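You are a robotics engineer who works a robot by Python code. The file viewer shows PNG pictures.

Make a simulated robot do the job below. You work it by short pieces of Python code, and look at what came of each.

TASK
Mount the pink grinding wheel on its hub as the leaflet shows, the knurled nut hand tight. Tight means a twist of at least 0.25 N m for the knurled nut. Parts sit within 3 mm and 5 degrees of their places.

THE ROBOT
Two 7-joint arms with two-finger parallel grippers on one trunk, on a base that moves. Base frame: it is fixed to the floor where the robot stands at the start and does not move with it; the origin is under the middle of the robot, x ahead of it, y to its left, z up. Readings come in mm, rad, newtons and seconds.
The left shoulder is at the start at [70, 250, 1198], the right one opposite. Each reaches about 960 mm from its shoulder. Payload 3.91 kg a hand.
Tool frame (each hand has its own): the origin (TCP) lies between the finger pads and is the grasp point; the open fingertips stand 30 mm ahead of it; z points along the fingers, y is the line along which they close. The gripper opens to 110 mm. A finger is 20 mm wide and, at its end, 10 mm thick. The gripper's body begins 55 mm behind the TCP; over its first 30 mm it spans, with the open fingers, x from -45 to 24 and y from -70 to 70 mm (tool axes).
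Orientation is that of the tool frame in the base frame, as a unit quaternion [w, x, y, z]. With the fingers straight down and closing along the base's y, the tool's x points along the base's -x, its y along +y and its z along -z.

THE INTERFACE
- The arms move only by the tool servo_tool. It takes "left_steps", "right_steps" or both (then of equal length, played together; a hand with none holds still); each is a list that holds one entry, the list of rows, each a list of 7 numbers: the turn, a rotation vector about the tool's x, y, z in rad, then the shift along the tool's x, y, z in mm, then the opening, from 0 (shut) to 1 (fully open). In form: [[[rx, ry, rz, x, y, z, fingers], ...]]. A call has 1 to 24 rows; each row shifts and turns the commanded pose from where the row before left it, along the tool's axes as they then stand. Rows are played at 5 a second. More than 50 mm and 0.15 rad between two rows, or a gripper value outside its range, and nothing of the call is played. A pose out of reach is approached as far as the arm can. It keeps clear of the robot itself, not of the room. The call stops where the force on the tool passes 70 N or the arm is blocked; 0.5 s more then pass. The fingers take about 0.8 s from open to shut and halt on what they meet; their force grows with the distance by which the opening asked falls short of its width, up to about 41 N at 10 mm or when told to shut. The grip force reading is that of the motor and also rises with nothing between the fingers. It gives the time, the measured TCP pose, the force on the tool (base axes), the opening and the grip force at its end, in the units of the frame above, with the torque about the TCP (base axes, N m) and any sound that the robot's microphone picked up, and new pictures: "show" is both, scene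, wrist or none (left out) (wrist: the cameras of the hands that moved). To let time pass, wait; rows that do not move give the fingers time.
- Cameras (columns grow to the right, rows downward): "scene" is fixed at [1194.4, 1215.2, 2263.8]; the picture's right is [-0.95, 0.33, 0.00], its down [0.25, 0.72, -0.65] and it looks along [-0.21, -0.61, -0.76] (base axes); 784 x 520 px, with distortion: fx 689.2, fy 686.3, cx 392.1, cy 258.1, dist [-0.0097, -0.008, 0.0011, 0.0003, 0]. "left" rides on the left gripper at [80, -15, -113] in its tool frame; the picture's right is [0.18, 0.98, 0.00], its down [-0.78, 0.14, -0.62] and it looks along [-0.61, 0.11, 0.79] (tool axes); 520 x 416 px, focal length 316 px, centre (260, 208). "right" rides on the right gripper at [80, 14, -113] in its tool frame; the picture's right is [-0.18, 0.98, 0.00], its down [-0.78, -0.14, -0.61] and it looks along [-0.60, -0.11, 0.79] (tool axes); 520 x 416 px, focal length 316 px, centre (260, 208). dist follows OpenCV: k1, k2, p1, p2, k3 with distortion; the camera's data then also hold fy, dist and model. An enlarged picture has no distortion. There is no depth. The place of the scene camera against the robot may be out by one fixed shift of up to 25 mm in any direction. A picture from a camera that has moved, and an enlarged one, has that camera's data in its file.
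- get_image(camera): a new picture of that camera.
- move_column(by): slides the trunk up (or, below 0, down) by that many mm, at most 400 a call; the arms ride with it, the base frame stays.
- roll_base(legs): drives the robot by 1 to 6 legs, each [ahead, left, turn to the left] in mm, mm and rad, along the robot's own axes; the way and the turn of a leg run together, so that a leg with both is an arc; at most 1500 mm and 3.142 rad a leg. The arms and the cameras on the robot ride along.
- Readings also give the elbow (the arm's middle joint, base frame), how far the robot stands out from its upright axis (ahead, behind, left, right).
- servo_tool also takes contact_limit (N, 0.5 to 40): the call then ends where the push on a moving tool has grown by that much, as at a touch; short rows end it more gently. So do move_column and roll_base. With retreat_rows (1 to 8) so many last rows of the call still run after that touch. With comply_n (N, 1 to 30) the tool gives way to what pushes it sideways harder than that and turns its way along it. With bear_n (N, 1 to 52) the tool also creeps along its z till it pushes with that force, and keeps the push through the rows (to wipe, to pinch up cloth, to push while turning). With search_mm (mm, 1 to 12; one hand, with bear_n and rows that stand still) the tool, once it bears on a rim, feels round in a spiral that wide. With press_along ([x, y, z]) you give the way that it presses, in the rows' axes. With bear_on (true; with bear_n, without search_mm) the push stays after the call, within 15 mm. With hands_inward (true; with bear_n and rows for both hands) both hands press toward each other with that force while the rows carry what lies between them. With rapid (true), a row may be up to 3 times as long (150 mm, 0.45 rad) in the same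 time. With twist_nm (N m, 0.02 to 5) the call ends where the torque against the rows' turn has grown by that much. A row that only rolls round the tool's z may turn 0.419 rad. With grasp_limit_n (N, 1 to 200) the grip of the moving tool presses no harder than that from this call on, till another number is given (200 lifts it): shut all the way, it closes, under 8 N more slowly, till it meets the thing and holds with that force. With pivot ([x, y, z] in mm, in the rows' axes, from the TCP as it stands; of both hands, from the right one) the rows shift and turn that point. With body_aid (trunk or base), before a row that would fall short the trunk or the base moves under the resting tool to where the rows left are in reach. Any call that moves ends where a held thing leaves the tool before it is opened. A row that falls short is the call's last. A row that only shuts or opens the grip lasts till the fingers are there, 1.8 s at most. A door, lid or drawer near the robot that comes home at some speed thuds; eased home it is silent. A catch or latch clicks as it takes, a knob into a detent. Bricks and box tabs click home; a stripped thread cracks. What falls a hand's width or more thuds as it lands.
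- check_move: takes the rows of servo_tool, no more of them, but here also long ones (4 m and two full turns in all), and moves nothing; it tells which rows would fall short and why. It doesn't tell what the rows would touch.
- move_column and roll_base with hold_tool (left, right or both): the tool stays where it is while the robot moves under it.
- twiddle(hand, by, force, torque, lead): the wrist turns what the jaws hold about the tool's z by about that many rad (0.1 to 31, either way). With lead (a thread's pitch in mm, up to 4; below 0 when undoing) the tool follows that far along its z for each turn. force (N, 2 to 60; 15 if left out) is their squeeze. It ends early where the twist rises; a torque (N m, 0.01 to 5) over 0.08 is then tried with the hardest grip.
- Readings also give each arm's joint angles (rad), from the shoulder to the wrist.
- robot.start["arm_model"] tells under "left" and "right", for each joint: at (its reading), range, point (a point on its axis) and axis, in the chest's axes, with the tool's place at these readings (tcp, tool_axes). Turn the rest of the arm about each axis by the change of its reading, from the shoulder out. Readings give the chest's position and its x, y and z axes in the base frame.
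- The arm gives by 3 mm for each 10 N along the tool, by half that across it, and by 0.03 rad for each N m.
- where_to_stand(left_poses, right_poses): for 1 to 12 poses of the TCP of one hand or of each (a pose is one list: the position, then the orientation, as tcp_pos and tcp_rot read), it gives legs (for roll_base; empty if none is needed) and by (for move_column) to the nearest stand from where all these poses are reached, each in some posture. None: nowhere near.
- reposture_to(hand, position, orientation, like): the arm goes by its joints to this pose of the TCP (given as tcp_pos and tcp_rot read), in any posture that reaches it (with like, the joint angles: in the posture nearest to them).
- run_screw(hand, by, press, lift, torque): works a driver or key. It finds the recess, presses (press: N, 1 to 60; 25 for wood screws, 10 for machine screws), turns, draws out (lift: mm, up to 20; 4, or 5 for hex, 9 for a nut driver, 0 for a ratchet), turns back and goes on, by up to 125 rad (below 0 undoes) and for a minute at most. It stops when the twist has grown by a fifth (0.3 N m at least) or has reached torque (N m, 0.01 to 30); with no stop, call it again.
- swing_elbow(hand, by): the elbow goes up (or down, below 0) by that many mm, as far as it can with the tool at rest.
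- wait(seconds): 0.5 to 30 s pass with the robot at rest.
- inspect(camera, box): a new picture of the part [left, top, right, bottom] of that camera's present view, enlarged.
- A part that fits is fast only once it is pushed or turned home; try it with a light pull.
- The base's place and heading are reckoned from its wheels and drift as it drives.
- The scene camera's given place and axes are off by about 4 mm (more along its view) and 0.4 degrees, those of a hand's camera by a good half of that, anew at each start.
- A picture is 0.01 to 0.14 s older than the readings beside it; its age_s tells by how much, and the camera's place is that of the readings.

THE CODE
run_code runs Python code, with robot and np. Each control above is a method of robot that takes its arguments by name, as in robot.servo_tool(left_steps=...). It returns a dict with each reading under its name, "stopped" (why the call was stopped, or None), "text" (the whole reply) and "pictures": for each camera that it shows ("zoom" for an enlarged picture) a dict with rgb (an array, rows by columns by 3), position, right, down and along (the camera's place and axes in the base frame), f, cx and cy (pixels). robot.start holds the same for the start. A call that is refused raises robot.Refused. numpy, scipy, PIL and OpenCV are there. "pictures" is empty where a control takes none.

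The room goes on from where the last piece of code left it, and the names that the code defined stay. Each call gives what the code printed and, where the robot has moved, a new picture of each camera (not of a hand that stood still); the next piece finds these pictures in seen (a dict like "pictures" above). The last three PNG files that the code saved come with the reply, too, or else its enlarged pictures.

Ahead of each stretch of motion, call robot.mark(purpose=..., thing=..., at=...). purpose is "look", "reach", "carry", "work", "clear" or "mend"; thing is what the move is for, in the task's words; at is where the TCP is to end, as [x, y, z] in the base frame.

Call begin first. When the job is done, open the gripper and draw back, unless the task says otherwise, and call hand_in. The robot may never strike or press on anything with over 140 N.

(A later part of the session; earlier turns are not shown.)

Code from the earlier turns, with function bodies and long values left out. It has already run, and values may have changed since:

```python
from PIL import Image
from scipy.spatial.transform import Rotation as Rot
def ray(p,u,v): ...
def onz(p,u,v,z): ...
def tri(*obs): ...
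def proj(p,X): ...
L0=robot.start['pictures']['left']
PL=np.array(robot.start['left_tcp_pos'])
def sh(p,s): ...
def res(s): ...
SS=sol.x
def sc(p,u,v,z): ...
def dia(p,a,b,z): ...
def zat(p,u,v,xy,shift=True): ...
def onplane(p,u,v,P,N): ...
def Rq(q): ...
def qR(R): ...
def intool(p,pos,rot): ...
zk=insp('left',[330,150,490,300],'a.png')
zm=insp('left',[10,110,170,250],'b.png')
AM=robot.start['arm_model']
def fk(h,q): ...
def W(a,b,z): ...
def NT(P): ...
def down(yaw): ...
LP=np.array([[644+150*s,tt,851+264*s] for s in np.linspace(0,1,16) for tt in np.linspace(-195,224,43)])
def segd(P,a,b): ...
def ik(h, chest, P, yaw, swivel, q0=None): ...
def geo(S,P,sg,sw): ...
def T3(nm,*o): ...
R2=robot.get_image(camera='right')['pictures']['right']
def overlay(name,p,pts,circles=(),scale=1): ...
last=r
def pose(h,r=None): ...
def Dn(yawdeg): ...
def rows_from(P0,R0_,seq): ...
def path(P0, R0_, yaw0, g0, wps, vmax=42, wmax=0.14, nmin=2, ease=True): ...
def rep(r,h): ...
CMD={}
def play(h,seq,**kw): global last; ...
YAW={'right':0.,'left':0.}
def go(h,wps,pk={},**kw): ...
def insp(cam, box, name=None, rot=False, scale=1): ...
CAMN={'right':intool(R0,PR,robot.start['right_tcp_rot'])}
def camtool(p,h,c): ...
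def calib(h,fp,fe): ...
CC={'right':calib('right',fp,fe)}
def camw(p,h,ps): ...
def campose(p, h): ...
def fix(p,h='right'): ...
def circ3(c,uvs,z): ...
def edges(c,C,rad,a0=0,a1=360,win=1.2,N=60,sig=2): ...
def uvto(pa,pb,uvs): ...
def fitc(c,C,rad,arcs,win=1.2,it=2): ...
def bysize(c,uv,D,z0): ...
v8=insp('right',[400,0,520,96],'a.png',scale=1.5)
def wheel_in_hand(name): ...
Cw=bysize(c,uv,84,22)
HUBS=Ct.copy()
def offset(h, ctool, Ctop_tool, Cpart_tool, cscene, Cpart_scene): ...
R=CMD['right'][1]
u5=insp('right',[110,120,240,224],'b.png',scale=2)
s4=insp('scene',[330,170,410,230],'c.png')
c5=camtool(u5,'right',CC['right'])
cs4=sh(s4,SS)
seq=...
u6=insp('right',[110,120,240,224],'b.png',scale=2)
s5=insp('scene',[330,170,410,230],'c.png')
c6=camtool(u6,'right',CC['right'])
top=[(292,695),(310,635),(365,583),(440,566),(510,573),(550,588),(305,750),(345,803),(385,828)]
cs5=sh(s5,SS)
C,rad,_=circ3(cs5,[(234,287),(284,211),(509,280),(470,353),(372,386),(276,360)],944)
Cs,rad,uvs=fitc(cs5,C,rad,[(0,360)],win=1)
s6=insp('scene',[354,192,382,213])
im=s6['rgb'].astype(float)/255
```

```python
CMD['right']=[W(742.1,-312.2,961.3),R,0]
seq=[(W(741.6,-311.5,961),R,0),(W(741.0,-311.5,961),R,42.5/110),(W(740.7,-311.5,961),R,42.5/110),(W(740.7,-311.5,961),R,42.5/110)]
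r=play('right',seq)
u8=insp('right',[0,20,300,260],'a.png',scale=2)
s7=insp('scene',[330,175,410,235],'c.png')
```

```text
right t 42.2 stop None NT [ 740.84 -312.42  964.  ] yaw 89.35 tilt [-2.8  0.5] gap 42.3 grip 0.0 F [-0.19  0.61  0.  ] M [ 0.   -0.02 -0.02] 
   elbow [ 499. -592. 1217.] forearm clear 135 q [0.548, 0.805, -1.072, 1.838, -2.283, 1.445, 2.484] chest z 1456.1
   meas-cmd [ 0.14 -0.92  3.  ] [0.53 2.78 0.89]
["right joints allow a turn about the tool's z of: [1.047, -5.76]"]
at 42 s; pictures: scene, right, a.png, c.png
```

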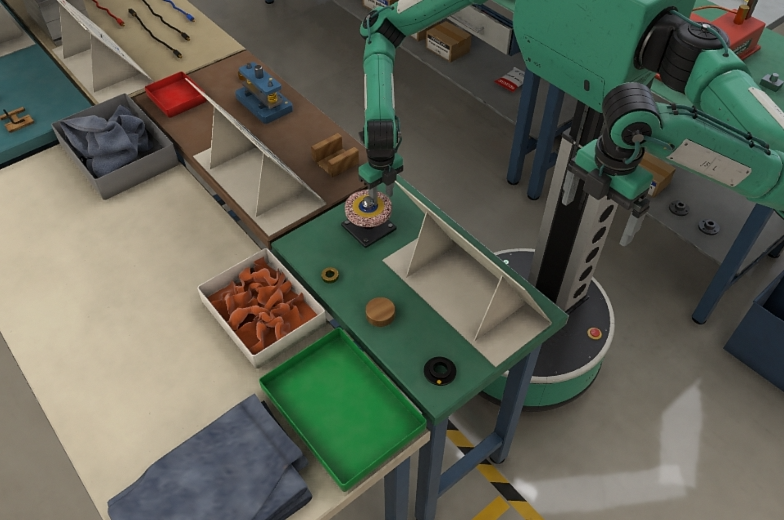

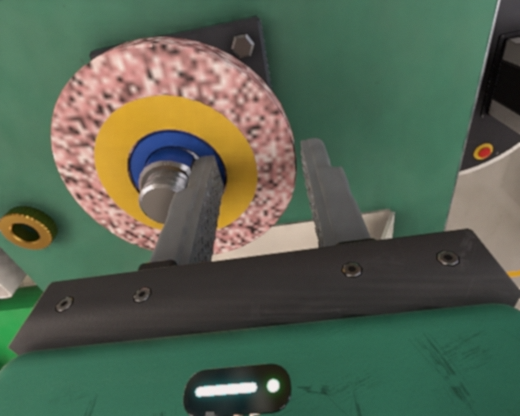

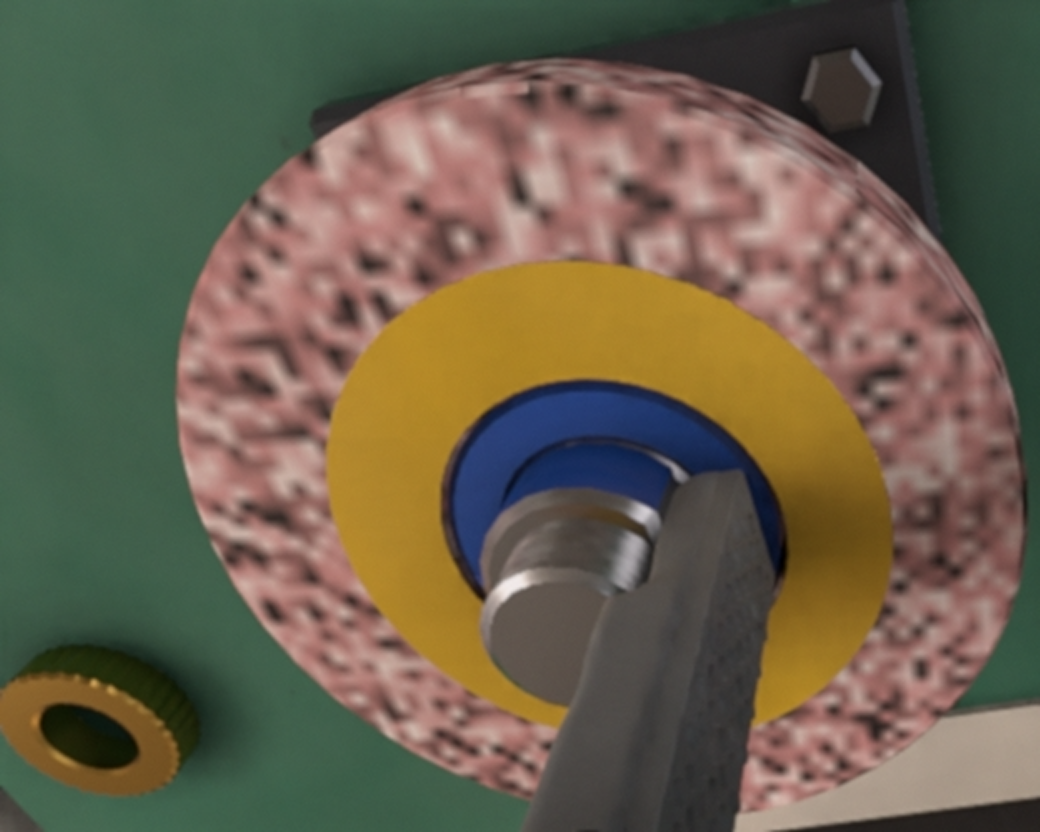

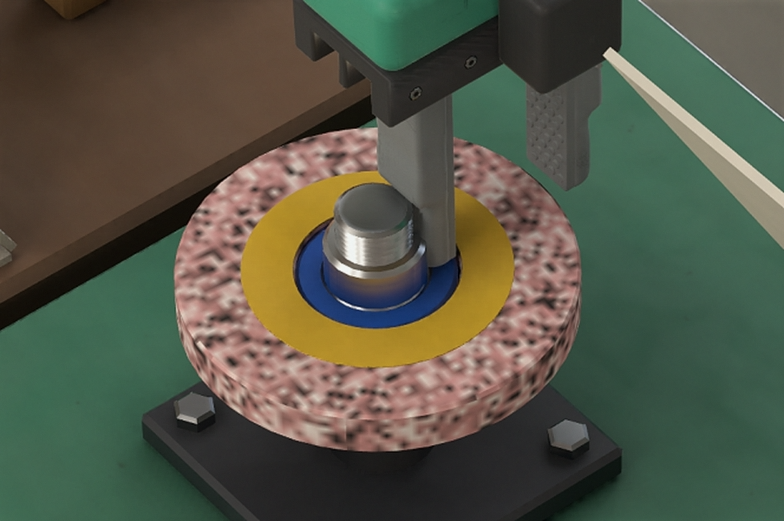

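```python
cs7=sh(s7,SS)
C,rad,_=circ3(cs7,[(241,268),(291,193),(514,262),(475,334),(378,367),(282,341)],934)
Cs,rad,uvs=fitc(cs7,C,rad,[(0,360)],win=1);print('scene blotter',Cs,2*rad,HUBS)
CH=NT(np.array(last['chest position']))
for dt in (0,-50,-100):
  for k,P,y in [('flange',[946,148,886],-136),('hub',[787,-313,965],0),('hubup',[787,-313,1020],0)]:
    for sw in (0,30,60):
        q0=np.array([1.2,0.3,-1.6,1.0,1.6,-1.0,0.7+np.radians(y)])
        q,e,se,cl,el=ik('left',CH+[0,dt,0],np.array(P),np.radians(y),np.radians(sw),q0);print(dt,k,sw,q,round(e,1),round(se,2),round(cl),el.round())
pl=[[*W(946,148,886),*qR(Dn(-136))],[*W(787,-313,965),*qR(Dn(0))]]
print(robot.where_to_stand(left_poses=[list(map(float,p)) for p in pl])['text'])
for dt in (200,250):
  for k,P,y in [('flange',[946,148,886],-136),('hub',[787,-313,965],0),('nut',[972,-241,882],-180)]:
    for sw in (-20,0,30,60):
        q0=np.array([1.2,0.3,-1.6,1.0,-1.7,1.0,-2.2-np.radians(y)])
        q,e,se,cl,el=ik('right',CH+[0,dt,0],np.array(P),np.radians(y),np.radians(sw),q0);print('R',dt,k,sw,q,round(e,1),round(se,2),round(cl),el.round())
```

```text
scene blotter [845.83 -10.23 934.  ] 84.00996164391715 [846.47  -9.68 960.5 ]
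0 flange 0 [ 1.02  0.36 -1.61  0.85  1.31 -1.07 -1.8 ] 0.0 -0.0 50 [ 665.  307. 1258.]
0 flange 30 [ 1.23  0.29 -2.15  0.85  1.78 -0.85 -1.79] 0.0 -0.0 79 [ 701.  286. 1318.]
0 flange 60 [ 1.35  0.18 -2.57  0.85  2.24 -0.69 -1.9 ] 0.1 -0.11 94 [ 722.  245. 1354.]
0 hub 0 [ 1.1  -0.4  -1.84  0.75  1.33 -1.2   1.25] 3.7 -0.08 91 [ 659.   12. 1291.]
0 hub 30 [ 1.19 -0.4  -2.01  0.8   1.5  -1.12  1.29] 9.6 -0.4 92 [ 672.   13. 1316.]
0 hub 60 [ 1.24 -0.4  -2.09  0.83  1.6  -1.06  1.31] 14.6 -0.8 93 [ 678.   14. 1331.]
0 hubup 0 [ 1.22 -0.37 -1.85  0.87  1.41 -1.26  1.32] 0.0 -0.0 132 [ 681.   22. 1328.]
0 hubup 30 [ 1.34 -0.4  -2.06  0.9   1.65 -1.12  1.34] 4.2 -0.24 138 [ 689.   13. 1367.]
0 hubup 60 [ 1.39 -0.4  -2.12  0.94  1.73 -1.07  1.35] 9.4 -0.68 138 [ 693.   14. 1382.]
-50 flange 0 [ 1.    0.43 -1.56  0.86  1.31 -1.07 -1.88] 0.0 -0.0 47 [ 653.  284. 1258.]
-50 flange 30 [ 1.22  0.37 -2.13  0.86  1.78 -0.85 -1.87] 0.0 -0.0 76 [ 691.  266. 1318.]
-50 flange 60 [ 1.35  0.25 -2.57  0.86  2.25 -0.68 -1.99] 0.1 -0.09 93 [ 716.  225. 1356.]
-50 hub 0 [ 1.16 -0.26 -1.89  0.95  1.35 -1.18  1.33] 0.0 -0.0 90 [ 686.   13. 1299.]
-50 hub 30 [ 1.37 -0.38 -2.3   0.95  1.81 -0.94  1.32] 0.0 -0.0 106 [ 695.  -26. 1371.]
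-50 hub 60 [ 1.41 -0.4  -2.37  0.97  1.91 -0.88  1.31] 3.5 -0.42 107 [ 695.  -33. 1386.]
-50 hubup 0 [ 1.24 -0.22 -1.84  1.08  1.37 -1.26  1.38] 0.0 -0.0 131 [ 702.   28. 1327.]
-50 hubup 30 [ 1.48 -0.34 -2.23  1.08  1.81 -0.98  1.38] 0.0 -0.0 146 [ 708.  -12. 1412.]
-50 hubup 60 [ 1.56 -0.4  -2.37  1.09  2.01 -0.87  1.33] 2.2 -0.32 148 [ 702.  -33. 1441.]
-100 flange 0 [ 0.98  0.49 -1.51  0.84  1.31 -1.07 -1.97] 0.0 0.0 45 [ 642.  256. 1258.]
-100 flange 30 [ 1.2   0.44 -2.09  0.84  1.78 -0.85 -1.97] 0.0 -0.0 73 [ 680.  242. 1317.]
-100 flange 60 [ 1.34  0.32 -2.57  0.84  2.29 -0.68 -2.09] 0.1 -0.07 91 [ 709.  201. 1356.]
-100 hub 0 [ 1.17 -0.12 -1.88  1.13  1.3  -1.19  1.37] 0.0 -0.0 88 [ 700.   17. 1298.]
-100 hub 30 [ 1.41 -0.26 -2.28  1.13  1.73 -0.9   1.39] 0.0 0.0 107 [ 715.  -30. 1383.]
-100 hub 60 [ 1.54 -0.4  -2.57  1.13  2.11 -0.7   1.29] 0.7 -0.14 117 [ 702.  -80. 1432.]
-100 hubup 0 [ 1.25 -0.09 -1.83  1.25  1.33 -1.26  1.42] 0.0 -0.0 130 [ 714.   31. 1327.]
-100 hubup 30 [ 1.51 -0.22 -2.22  1.25  1.74 -0.95  1.43] 0.0 0.0 147 [ 725.  -16. 1423.]
-100 hubup 60 [ 1.69 -0.4  -2.54  1.25  2.2  -0.7   1.28] 0.3 -0.07 151 [ 702.  -81. 1486.]
legs: [[0.0, 0.0, -0.262]]
by: -200.0
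R 200 flange -20 [ 0.98 -0.16 -1.44  0.4  -2.02  1.13 -0.15] 0.0 -0.0 44 [ 667.  -30. 1242.]
R 200 flange 0 [ 1.05 -0.16 -1.77  0.4  -1.69  1.06 -0.12] 0.0 0.0 53 [ 677.  -29. 1259.]
R 200 flange 30 [ 1.14 -0.21 -2.27  0.4  -1.17  0.96 -0.14] 0.0 0.0 64 [ 687.  -17. 1283.]
R 200 flange 60 [ 1.18 -0.25 -2.57  0.4  -0.84  0.9  -0.18] 0.4 -0.21 69 [ 689.   -5. 1296.]
R 200 hub -20 [ 0.33  0.91 -0.59  1.56 -2.2   1.42 -2.79] 0.0 -0.0 125 [ 439. -422. 1221.]
R 200 hub 0 [ 0.66  1.06 -1.12  1.56 -1.99  1.2  -2.66] 0.0 0.0 125 [ 475. -455. 1295.]
R 200 hub 30 [ 1.38  1.04 -2.14  1.56 -1.69  0.84 -2.54] 0.0 -0.0 125 [ 550. -450. 1404.]
R 200 hub 60 [ 1.62  0.9  -2.57  1.56 -1.5   0.62 -2.54] 0.4 -0.23 125 [ 597. -420. 1454.]
R 200 nut -20 [ 0.9   0.41 -1.08  0.56 -2.06  1.15  0.1 ] 0.0 0.0 65 [ 638. -257. 1231.]
R 200 nut 0 [ 0.99  0.44 -1.46  0.56 -1.74  1.06  0.14] 0.0 0.0 77 [ 651. -265. 1256.]
R 200 nut 30 [ 1.14  0.41 -2.03  0.56 -1.23  0.91  0.12] 0.0 0.0 90 [ 675. -258. 1293.]
R 200 nut 60 [ 1.25  0.32 -2.57  0.56 -0.66  0.79  0.01] 0.0 -0.01 97 [ 697. -230. 1320.]
R 250 flange -20 [ 0.96 -0.   -1.41  0.6  -2.07  1.17 -0.11] 0.0 -0.0 40 [ 669.  -44. 1230.]
R 250 flange 0 [ 1.06 -0.   -1.74  0.6  -1.75  1.07 -0.07] 0.0 0.0 56 [ 686.  -43. 1258.]
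R 250 flange 30 [ 1.19 -0.06 -2.24  0.6  -1.24  0.91 -0.08] 0.0 -0.0 75 [ 705.  -23. 1299.]
R 250 flange 60 [ 1.26 -0.13 -2.57  0.6  -0.87  0.81 -0.15] 0.2 -0.18 83 [ 710.    1. 1321.]
R 250 hub -20 [ 0.29  0.92 -0.5   1.49 -2.18  1.42 -2.92] 0.0 0.0 125 [ 429. -377. 1224.]
R 250 hub 0 [ 0.58  1.09 -1.01  1.49 -1.96  1.2  -2.8 ] 0.0 0.0 125 [ 459. -411. 1296.]
R 250 hub 30 [ 1.34  1.1  -2.09  1.49 -1.64  0.85 -2.7 ] 0.0 -0.0 125 [ 529. -412. 1401.]
R 250 hub 60 [ 1.62  0.96 -2.57  1.48 -1.4   0.63 -2.72] 0.4 -0.21 125 [ 578. -385. 1452.]
R 250 nut -20 [ 0.92  0.41 -1.05  0.42 -2.03  1.13 -0.05] 0.0 -0.0 52 [ 643. -208. 1239.]
R 250 nut 0 [ 0.99  0.43 -1.42  0.42 -1.7   1.06 -0.02] 0.0 -0.0 61 [ 652. -214. 1256.]
R 250 nut 30 [ 1.1   0.42 -1.98  0.42 -1.18  0.94 -0.04] 0.0 -0.0 73 [ 669. -211. 1283.]
R 250 nut 60 [ 1.19  0.36 -2.53  0.42 -0.61  0.86 -0.13] 0.0 -0.0 81 [ 685. -192. 1302.]
at 42 s; pictures: scene
```

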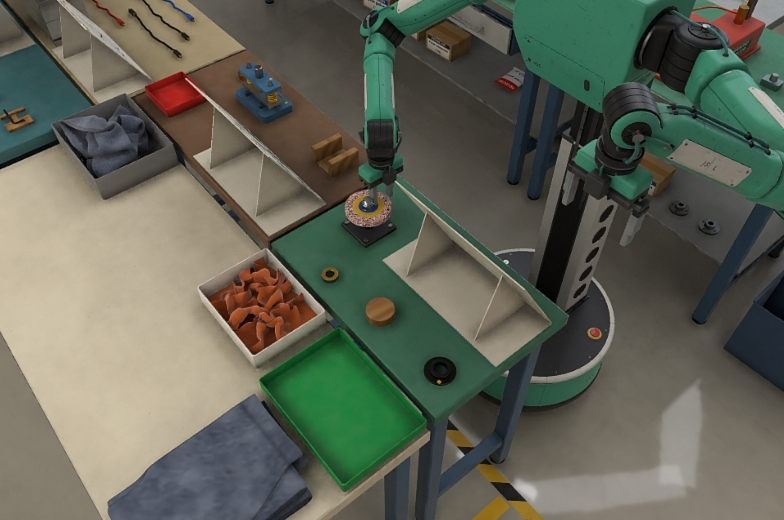

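```python
for z in (858,862):
    print(NT(circ3(camw(v8,'right',v8['cmd']),[(317,330),(370,215),(525,124),(600,148),(627,205),(590,325),(500,415),(410,441),(345,415)],z)[0]),
      NT(circ3(camw(u8,'right',u8['cmd']),[(33,723),(70,697),(120,715),(143,750),(110,774),(60,757)],z)[0]))
robot.mark(purpose="clear", thing="pink grinding wheel", at=W(741,-311,1005).round().tolist())
P,R,g=CMD['right']
r=play('right',[(W(740,-311.5,968),R,g),(W(739.5,-311.5,984),R,g),(W(740,-311.5,1005),R,g)])
robot.mark(purpose="reach", thing="knurled nut", at=W(974,-240,882).round().tolist())
r=go('right',[(800,-300,1030,-250,55),(920,-260,1000,-205,64),(973,-240,935,-180,64)],pk=dict(vmax=36))
n1=insp('right',[200,70,330,174],'a.png',scale=2)
```

```text
[ 968.73 -242.63  858.  ] [ 969.88 -241.57  858.  ]
[ 969.9  -240.37  862.  ] [ 965.28 -244.4   862.  ]
right t 43.2 stop None NT [ 739.29 -311.71 1007.7 ] yaw 89.35 tilt [-2.8  0.5] gap 42.3 grip 0.0 F [-0.37  0.14  0.6 ] M [-0.03  0.01  0.02] 
   elbow [ 501. -598. 1229.] forearm clear 153 q [0.581, 0.836, -1.037, 1.929, -2.234, 1.527, 2.513] chest z 1456.1
   meas-cmd [-0.71 -0.21  2.7 ] [0.53 2.78 0.89]
["right joints allow a turn about the tool's z of: [1.047, -5.76]"]
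right t 46.2 stop None NT [ 975.62 -239.45  937.5 ] yaw 179.97 tilt [-2.3 -1.6] gap 64.6 grip 0.1 F [-0.52 -0.23  0.1 ] M [ 0.01  0.03 -0.02] 
   elbow [ 667. -414. 1246.] forearm clear 139 q [0.976, 0.3, -1.285, 0.874, -2.07, 1.279, 0.567] chest z 1456.5
   meas-cmd [2.62 0.55 2.5 ] [-1.6   2.33 -0.59]
["right joints allow a turn about the tool's z of: [2.618, -3.491]"]
at 46 s; pictures: scene, right, a.png
```

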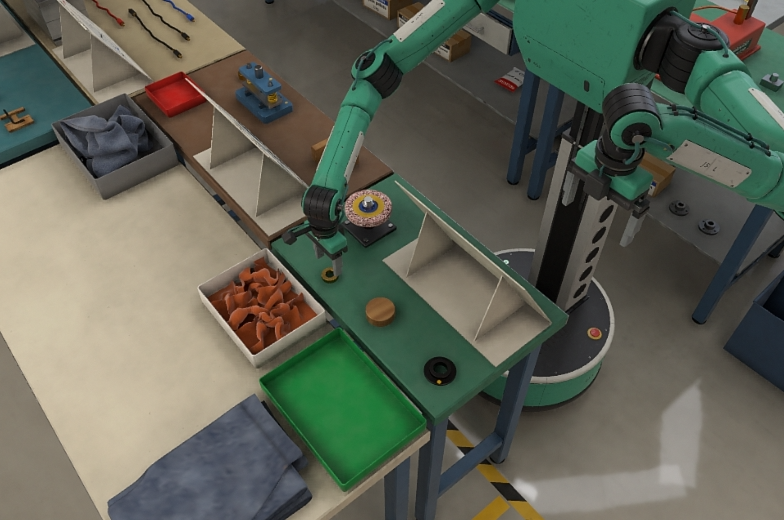

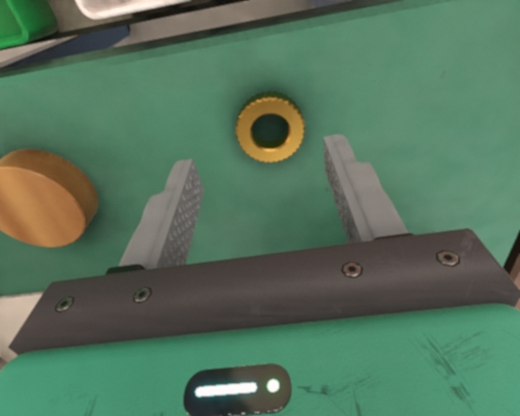

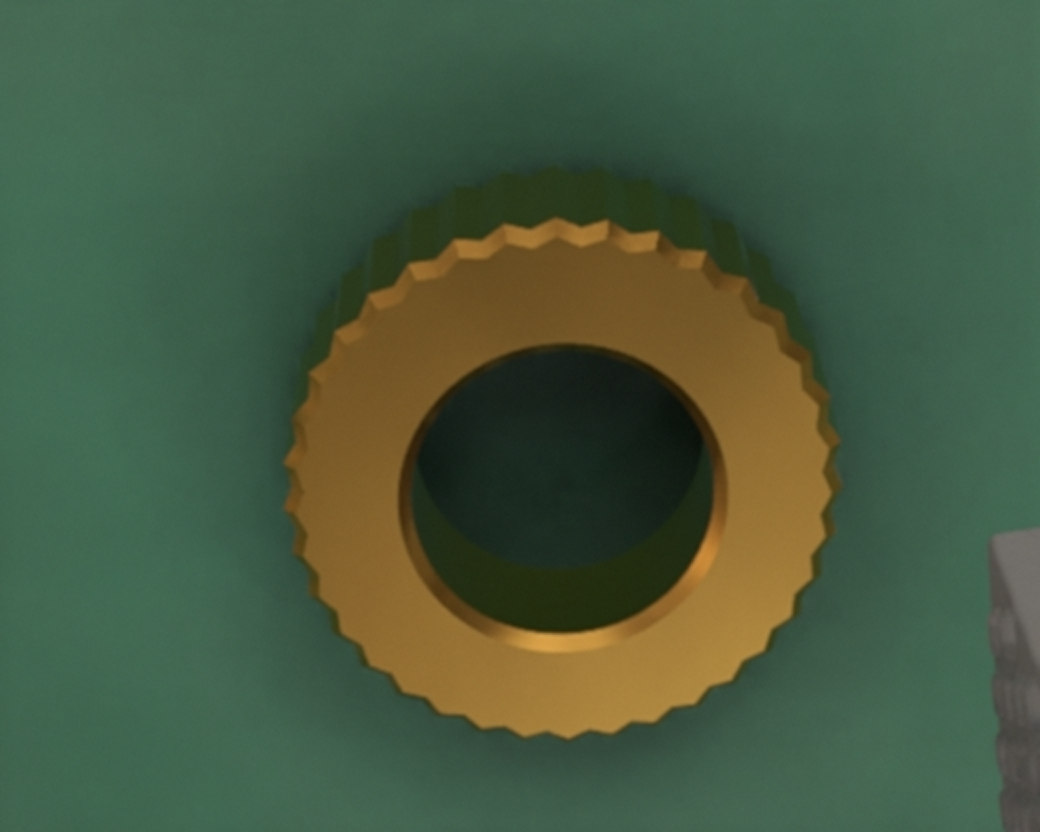

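```python
c=camtool(n1,'right',CC['right'])
tips=[(283,463),(307,373),(367,294),(454,238),(557,217),(660,230),(748,278),(812,351),(842,440),(836,532),(798,614),(734,681),(656,723),(569,741),(481,731),(400,693),(333,631),(292,553)]
Cn=bysize(c,tips,44,75);print(Cn,circ3(c,tips,Cn[2])[2])
print('bore top',circ3(c,[(399,495),(445,388),(565,344),(680,383),(728,495),(682,603),(562,652),(445,607)],Cn[2]-1))
for d in (10,12,14):print('bottom',circ3(c,[(420,468),(470,540),(560,569),(650,540),(702,460)],Cn[2]+d)[:2],circ3(c,[(343,275),(412,208),(555,166),(650,178),(730,222),(792,293)],Cn[2]+d)[:2])
X=NT(CMD['right'][0]+CMD['right'][1].apply(Cn));print(X)
r=go('right',[(X[0],X[1],905,-180,62),(X[0],X[1],max(884,X[2]+23),-180,60)],pk=dict(vmax=20))
n2=insp('right',[200,110,330,214],'a.png',scale=2)
```

```text
[-4.71  5.64 77.48] [ 0.05  0.09 -0.01 -0.01 -0.13 -0.03 -0.04  0.08  0.11  0.05 -0.07 -0.08
 -0.04  0.09  0.05 -0.12 -0.06  0.07]
bore top (array([-4.9 ,  5.66, 76.48]), np.float64(12.985996198866312), array([-0.08,  0.17, -0.15,  0.1 , -0.07,  0.03,  0.03, -0.02]))
bottom (array([-4.12,  5.91, 87.48]), np.float64(11.860403607469948)) (array([-3.88,  5.69, 87.48]), np.float64(21.629916663824734))
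bottom (array([-4.97,  5.82, 89.48]), np.float64(11.981019277907912)) (array([-4.74,  5.61, 89.48]), np.float64(21.849884464775556))
bottom (array([-5.83,  5.74, 91.48]), np.float64(12.101634948345867)) (array([-5.59,  5.53, 91.48]), np.float64(22.069852265726375))
[ 968.29 -245.64  857.52]
right t 47.5 stop None NT [ 969.19 -245.87  884.8 ] yaw -179.81 tilt [-3.1 -5.5] gap 61.3 grip 0.0 F [-0.65 -0.29  0.2 ] M [ 0.    0.   -0.02] 
   elbow [ 657. -392. 1228.] forearm clear 121 q [0.932, 0.246, -1.297, 0.73, -2.075, 1.182, 0.497] chest z 1456.5
   meas-cmd [ 0.9  -0.23  0.8 ] [-5.53  3.06  3.35]
["right joints allow a turn about the tool's z of: [2.618, -3.491]"]
at 47 s; pictures: scene, right, a.png
```

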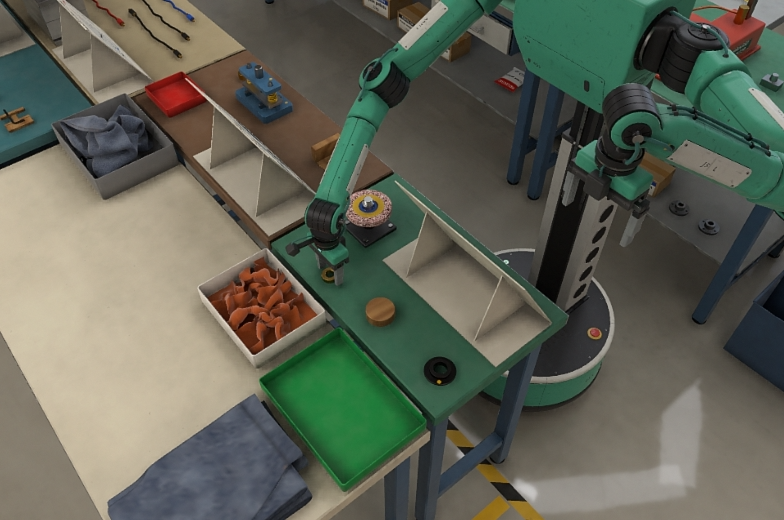

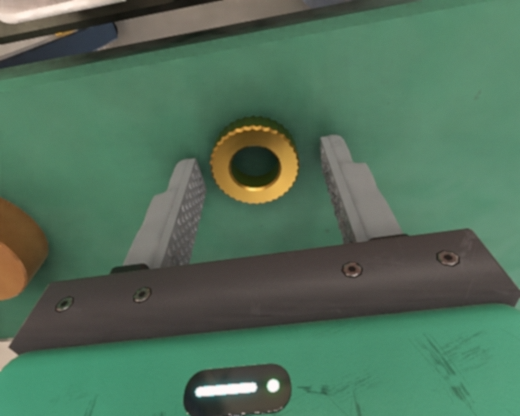

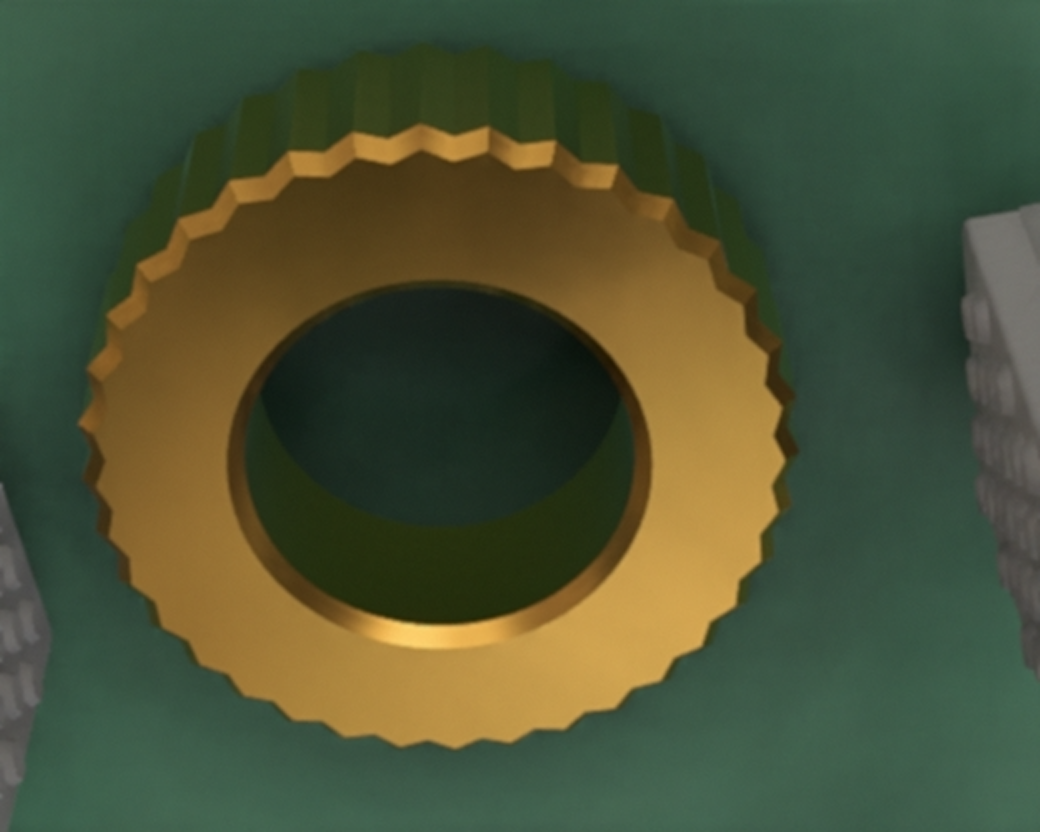

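```python
c=camtool(n2,'right',CC['right'])
tips=[(78,424),(106,317),(178,218),(287,151),(420,123),(557,141),(674,199),(758,289),(795,396),(792,505),(746,602),(665,681),(568,728),(455,749),(343,737),(243,696),(162,629),(99,531)]
Cn=bysize(c,tips,44,25);print(Cn,circ3(c,tips,Cn[2])[2])
assert abs(Cn[0])<4 and abs(Cn[1])<4 and 22<Cn[2]<30
P,R,g=CMD['right'];P=P+R.apply(Cn-[0,0,22.5])
r=play('right',[(P,R,54/110),(P,R,47/110),(P,R,0),(P,R,0)],grasp_limit_n=35)
n3=insp('right',[200,110,330,214],'a.png',scale=2)
```

```text
[ 1.68 -2.37 25.4 ] [ 0.13 -0.02  0.03 -0.01 -0.02 -0.04  0.02  0.07 -0.09  0.04 -0.01 -0.01
 -0.06  0.07  0.08  0.01 -0.15 -0.05]
right t 49.6 stop None NT [ 969.89 -244.32  883.1 ] yaw -179.7 tilt [0. 0.] gap 42.0 grip 33.1 F [0.65 1.14 0.3 ] M [ 0.   -0.08  0.03] 
   elbow [ 660. -389. 1227.] forearm clear 121 q [0.93, 0.236, -1.295, 0.709, -2.072, 1.169, 0.485] chest z 1456.5
   meas-cmd [-0.08 -1.05  2.  ] [0.   0.   5.31]
["right joints allow a turn about the tool's z of: [2.618, -3.491]"]
at 50 s; pictures: scene, right, a.png
```

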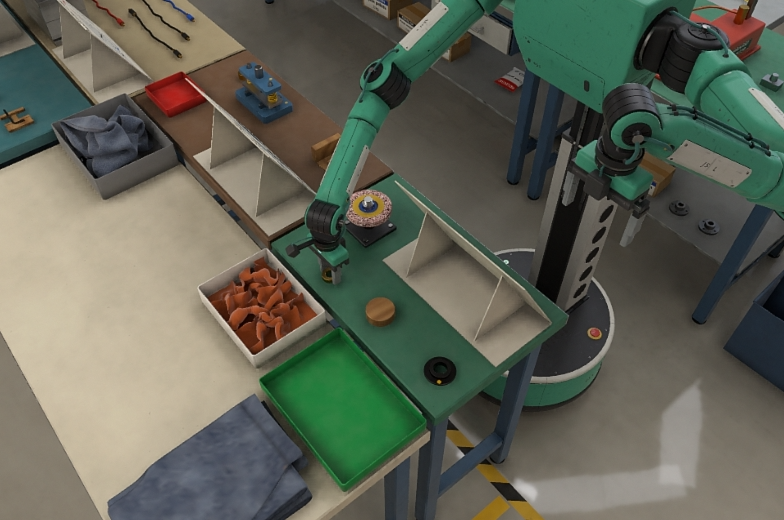

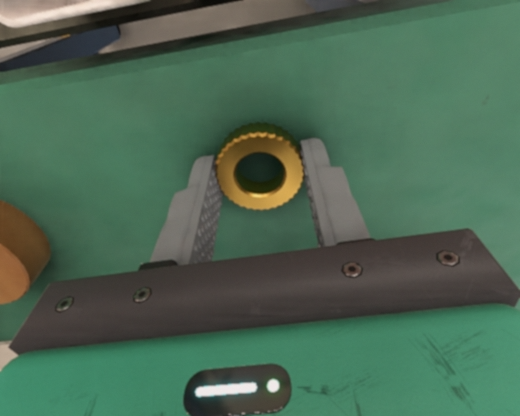

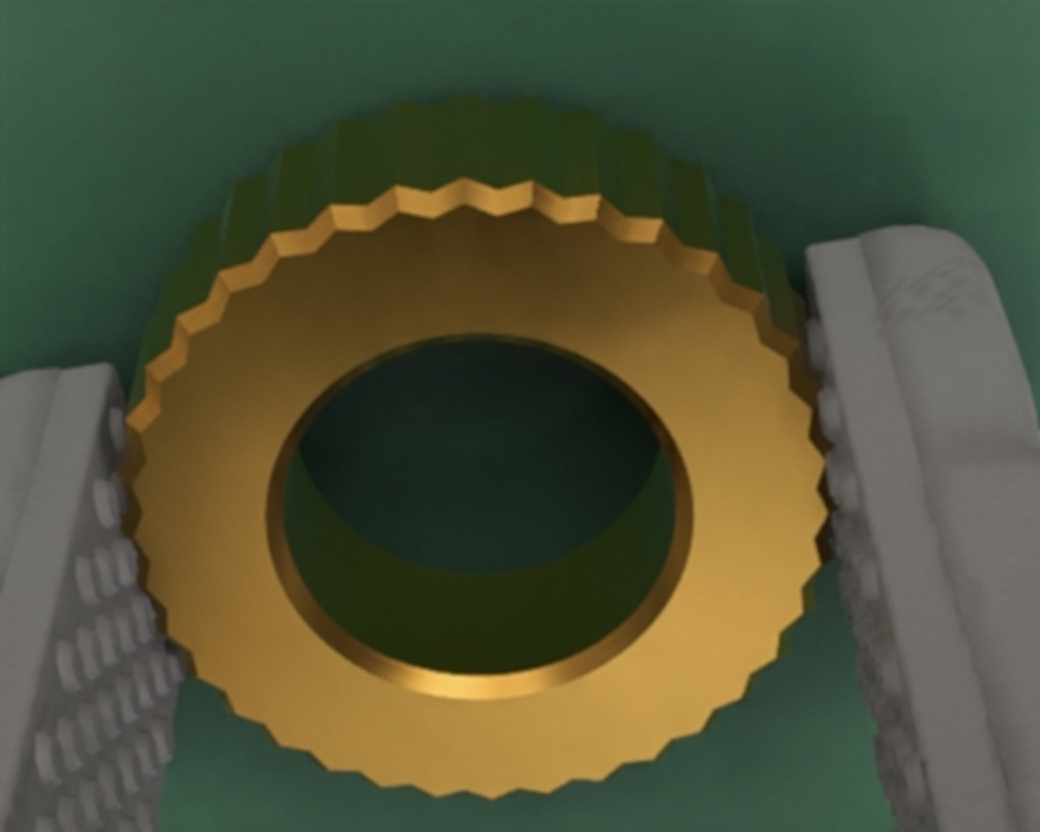

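```python
print('neighbour leaflet',NT(onz(R2,97,48,850)),NT(onz(R2,80,187,1115)))
robot.mark(purpose="carry", thing="knurled nut", at=W(728,-518,1060).round().tolist())
r=go('right',[(968,-244,925,-179,0),(915,-300,1025,-162,0),(830,-385,1060,-138,0)],pk=dict(vmax=36))
before=last
robot.mark(purpose="reach", thing="black flange", at=W(946,148,888).round().tolist())
r=robot.roll_base(legs=[[0,0,-0.262]]);last=r;print(r['text'])
rep(r,'right');rep(r,'left')
```

```text
neighbour leaflet [ 824.75 -469.27  850.  ] [ 978.49 -463.43 1115.  ]
right t 52.2 stop None NT [ 829.78 -385.68 1063.4 ] yaw -137.77 tilt [-0.9 -6.3] gap 42.0 grip 32.6 F [ 0.33  0.3  -0.3 ] M [ 0.02  0.03 -0.01] 
   elbow [ 554. -626. 1327.] forearm clear 237 q [0.984, 0.941, -1.309, 1.728, -1.944, 1.41, 0.038] chest z 1456.6
   meas-cmd [-0.22 -0.68  3.4 ] [-6.27  0.87  4.06]
["right joints allow a turn about the tool's z of: [3.491, -2.967]"]
time: 53.9
left_tcp_pos: [766.3, 481.8, 1440.2]
left_tcp_rot: [-0.001, -0.055, 0.998, 0.0]
left_ft_force: [0.2, 0.6, -0.1]
left_ft_torque: [0.01, -0.04, -0.01]
left_finger_gap: 109.7
left_grip_force: 0.1
left_joint angles: [1.602, 1.094, -1.138, 1.796, 1.696, -2.014, 0.733]
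left_elbow: [478.5, 660.1, 1471.5]
right_tcp_pos: [867.6, -222.8, 1062.8]
right_tcp_rot: [-0.001, 0.912, 0.41, 0.001]
right_ft_force: [-0.4, -0.3, -1.5]
right_ft_torque: [0.02, 0.02, 0.02]
right_finger_gap: 42.0
right_grip_force: 32.7
right_joint angles: [0.983, 0.942, -1.307, 1.728, -1.943, 1.403, 0.037]
right_elbow: [616.6, -488.9, 1324.0]
trunk travel left (down, up): [-892.0, 48.0]
robot x, y, heading: [273.9, 37.3, 0.106]
stands out: [656.0, 290.0, 678.0, 643.0]
chest position: [280.3, 37.4, 1456.9]
chest axes: [[0.9941, 0.1088, -0.0037], [-0.1088, 0.9941, 0.0003], [0.0037, 0.0001, 1.0]]
right t 53.9 stop None NT [ 730.02 -519.08 1062.8 ] yaw -152.6 tilt [1.9 2.1] gap 42.0 grip 32.7 F [-0.48 -0.14 -1.5 ] M [0.03 0.01 0.02] 
   elbow [ 400. -677. 1324.] forearm clear 358 q [0.983, 0.942, -1.307, 1.728, -1.943, 1.403, 0.037] chest z 1456.9
left t 53.9 stop None NT [ 888.1   174.99 1440.2 ] yaw -14.7 tilt [-1.9  0.6] gap 109.7 grip 0.1 F [ 0.4   0.49 -0.1 ] M [-0.01 -0.04 -0.01] 
   elbow [ 683.  445. 1472.] forearm clear 428 q [1.602, 1.094, -1.138, 1.796, 1.696, -2.014, 0.733] chest z 1456.9
at 54 s; pictures: scene, right, left
```

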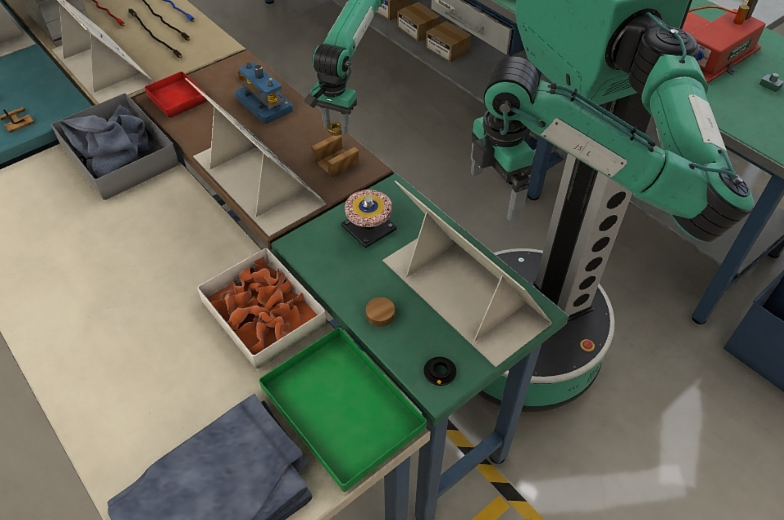

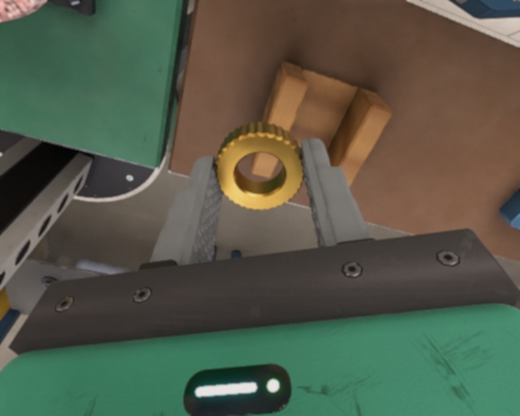

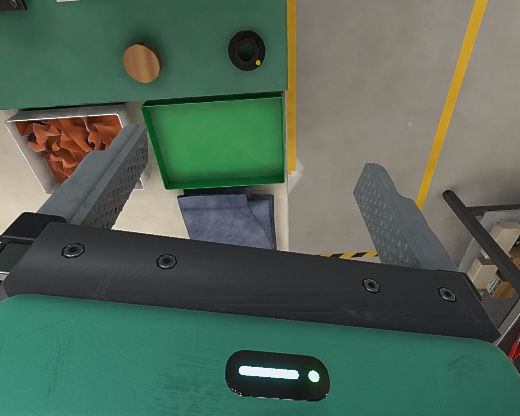

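```python
CMD['right']=[W(730,-518.5,1060),Dn(-152.7),0];YAW['right']=-152.7
CMD['left']=[W(888,175,1440.3),Dn(-14.7),1.0];YAW['left']=-14.7
CAMN['left']=intool(L0,PL,robot.start['left_tcp_rot']);CAMN['left']['position']=np.array([80.3,-14.5,-113.2])
for k in ['right','down','along']: CAMN['left'][k]=Rot.from_quat([0,1,0,0]).inv().apply(L0[k])
fpl=[(zk,139,36,[10,54.85,30]),(zk,102,119,[-10,54.85,30]),(zm,429,50,[10,-54.85,30]),(zm,433,151,[-10,-54.85,30])]
fel=[(zk,287,329,[10,54.85]),(zk,181,315,[-10,54.85]),(zm,232,342,[10,-54.85]),(zm,322,353,[-10,-54.85])]
CC['left']=calib('left',fpl,fel)
f1=insp('left',[212,22,282,78],'a.png',scale=1.5)
X=NT(onz(camw(seen['left'],'left',f1['cmd']),246.7,50.5,850));print(X)
assert abs(X[0]-945)<15 and abs(X[1]-148)<15
r=go('left',[(935,153,1250,-75,90),(X[0],X[1],1030,-137,70)])
f2=insp('left',[170,30,330,158],'b.png',scale=2)
```

```text
[ 0.2   1.41  1.32  0.43 -4.25 -0.7 ] [ 0.1  0.4 -0.1  0.1 -0.4  0.2 -0.1  0.5  0.1 -0.1 -0.6 -0.3  0.6 -0.6
 -0.3  0.3]
[949.28 143.62 850.  ]
left t 58.5 stop None NT [ 943.79  145.67 1030.4 ] yaw -136.9 tilt [-1.6 -2.3] gap 69.7 grip 0.0 F [ 0.58 -0.44  1.  ] M [-0.03  0.01  0.01] 
   elbow [ 702.  401. 1355.] forearm clear 165 q [1.159, 0.935, -1.581, 1.515, 1.337, -1.216, -1.51] chest z 1456.8
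   meas-cmd [-5.49  2.05  0.4 ] [-2.34  1.58  1.67]
["left joints allow a turn about the tool's z of: [1.396, -4.538]"]
at 59 s; pictures: scene, left, a.png, b.png
```

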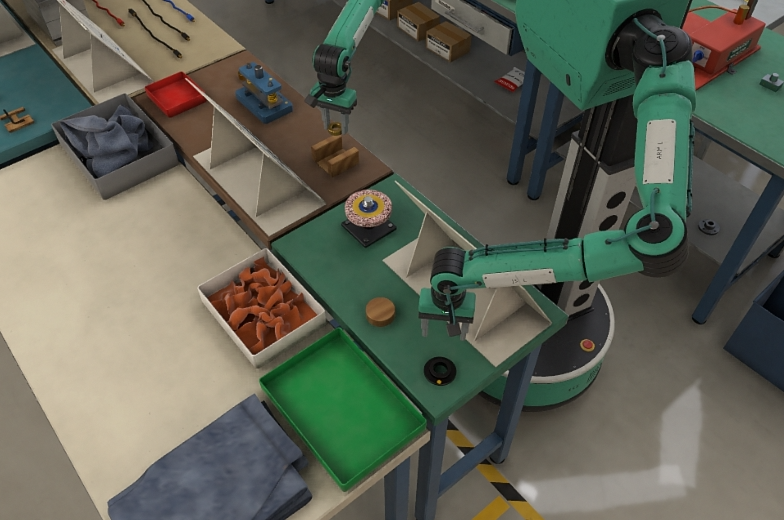

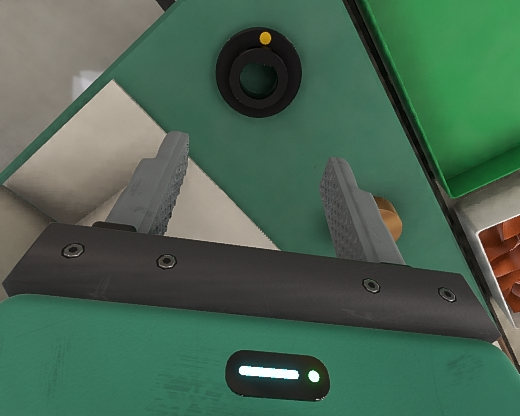

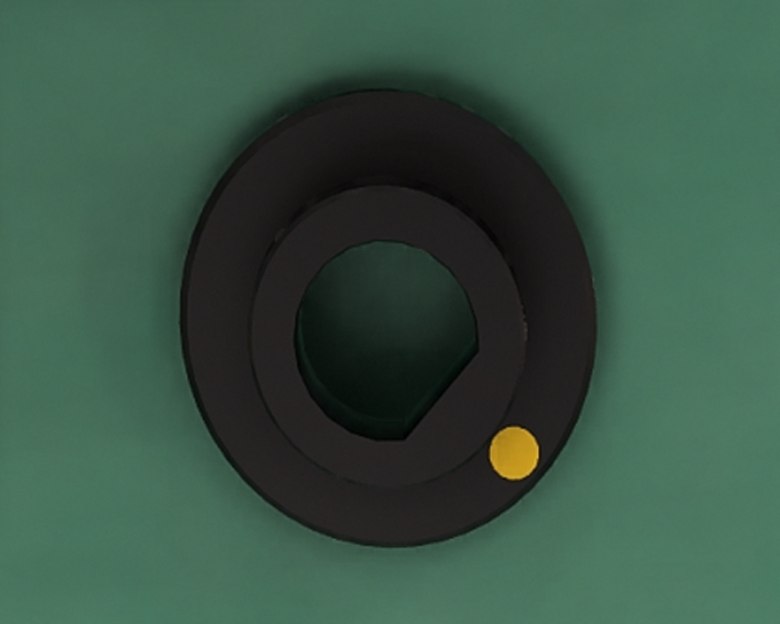

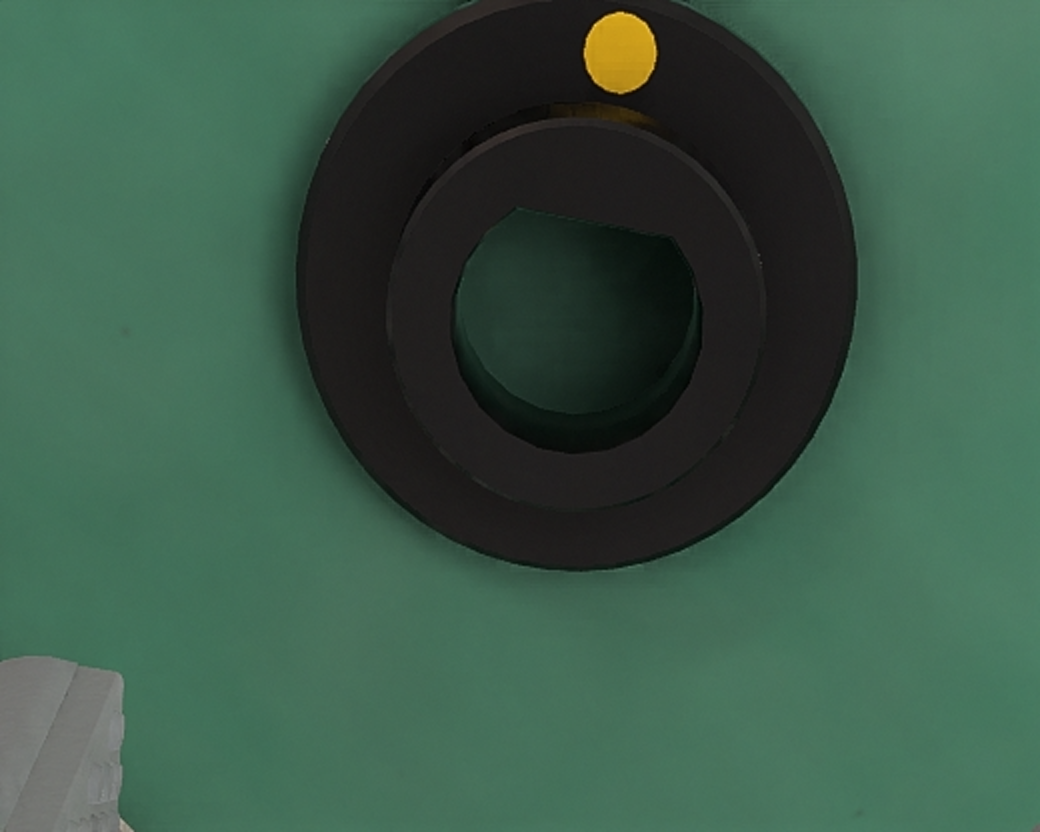

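```python
c=camtool(f2,'left',CC['left'])
od=[(296,275),(330,135),(420,25),(770,65),(840,180),(858,275),(810,450),(700,540),(580,571),(440,532),(340,430)]
Cf=bysize(c,od,76,178);print('od',Cf,circ3(c,od,Cf[2])[2])
boss=[(386,315),(430,187),(575,117),(700,160),(766,300),(735,420),(575,510),(445,462)]
for d in (8,10,12): print(circ3(c,boss,Cf[2]-d)[:2])
a,b=onz(c,517,208,Cf[2]-12),onz(c,673,238,Cf[2]-12);print(a,b,np.degrees(np.arctan2(-(b-a)[0],(b-a)[1])))
d=onz(c,620,53,Cf[2]-1)-Cf;print('dot',d,np.degrees(np.arctan2(d[1],d[0])))
XF=NT(CMD['left'][0]+CMD['left'][1].apply(Cf));print(XF)
def chestT(r): return np.array(r['chest position']),np.array(r['chest axes']).T
def simulate(h,seq,r=None):
    r=r or last;cp,cR=chestT(r);q=np.array(r[h+'_joint angles']);lo,hi=np.array(AM[h]['range']).T;out=[]
    for P,R,g in seq:
        for it in range(12):
            p,Rm,pts=fk(h,q);J=np.zeros((6,7))
            for i in range(7):
                dq=np.zeros(7);dq[i]=1e-5;p2,R2_,_=fk(h,q+dq);J[:,i]=np.r_[(p2-p)/1000,Rot.from_matrix(R2_@Rm.T).as_rotvec()]/1e-5
            e=np.r_[(cR.T@(P-cp)-p)/1000,Rot.from_matrix(cR.T@R.as_matrix()@Rm.T).as_rotvec()]
            q=np.clip(q+0.5*J.T@np.linalg.solve(J@J.T+1e-5*np.eye(6),e),lo,hi)
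        pts=np.array([NT(cp+cR@x) for x in fk(h,q)[2]]);out.append((NT(P).round(),pts[3].round(),round(segd(LP,pts[3],pts[5])),q.round(2),round(np.linalg.norm(e[:3])*1000,1)))
    return out
P,R,g=CMD['left']
for o in simulate('left',path(P,R,-137,70,[(XF[0],XF[1],XF[2]+34,-137,70)])): print(o)
print([(s,round(geo(np.array([400,162,1457.]),[944,146,885],1,np.radians(s))[1]),geo(np.array([400,162,1457.]),[944,146,1030],1,np.radians(s))[2].round()) for s in (0,6,15,25,35)])
```

```text
od [  0.76  -0.22 179.09] [-0.03 -0.05  0.54 -0.27 -0.36 -0.07  0.66 -0.17  0.08 -0.09 -0.27]
(array([ -0.13,  -0.23, 171.09]), np.float64(25.271423832591243))
(array([  0.44,  -0.32, 169.09]), np.float64(25.092810126521208))
(array([  1.01,  -0.41, 167.09]), np.float64(24.914196420451173))
[ 13.73 -10.22 167.09] [ 13.77   9.94 167.09] -0.12180894274603804
dot [30.68 -0.01 -1.  ] -0.017664553952314244
[949.69 144.3  850.91]
(array([ 949.,  144., 1010.]), array([ 711.,  387., 1344.]), 153, array([ 1.13,  0.89, -1.59,  1.44,  1.33, -1.18, -1.54]), np.float64(0.0))
(array([949., 144., 973.]), array([ 712.,  376., 1328.]), 128, array([ 1.09,  0.86, -1.6 ,  1.37,  1.32, -1.12, -1.56]), np.float64(0.0))
(array([950., 144., 936.]), array([ 713.,  363., 1310.]), 104, array([ 1.04,  0.81, -1.61,  1.29,  1.31, -1.07, -1.58]), np.float64(0.0))
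(array([950., 144., 900.]), array([ 714.,  347., 1291.]), 82, array([ 0.99,  0.76, -1.62,  1.19,  1.32, -1.01, -1.62]), np.float64(0.0))
(array([950., 144., 885.]), array([ 713.,  340., 1283.]), 73, array([ 0.97,  0.74, -1.62,  1.15,  1.32, -0.99, -1.64]), np.float64(0.0))
[(0, 57, array([ 697.,  398., 1331.])), (6, 65, array([ 707.,  397., 1354.])), (15, 77, array([ 722.,  389., 1389.])), (25, 90, array([ 738.,  374., 1426.])), (35, 100, array([ 752.,  352., 1460.]))]
at 59 s; pictures: none, as the robot has not moved
```

```python
r=go('left',[(XF[0],XF[1],892,-137,68)],pk=dict(vmax=28))
f3=insp('left',[160,70,360,230],'a.png',scale=2)
def bright(p,name,k=2.5):
    im=p['rgb'].astype(float)/255; Image.fromarray((np.clip(im*k,0,1)**0.85*255).astype(np.uint8)).save(name)
bright(f3,'a.png',1.9)
```

```text
left t 60.3 stop None NT [945.85 143.49 893.9 ] yaw -136.9 tilt [-3.9 -0.8] gap 69.7 grip 0.0 F [-0.97  0.27 -0.5 ] M [ 0.02  0.   -0.05] 
   elbow [ 709.  354. 1288.] forearm clear 76 q [0.979, 0.768, -1.611, 1.21, 1.302, -1.004, -1.604] chest z 1458.4
   meas-cmd [-3.85 -0.81  1.9 ] [-0.76  3.92  1.67]
["left joints allow a turn about the tool's z of: [1.396, -4.712]"]
at 60 s; pictures: scene, left, a.png
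```

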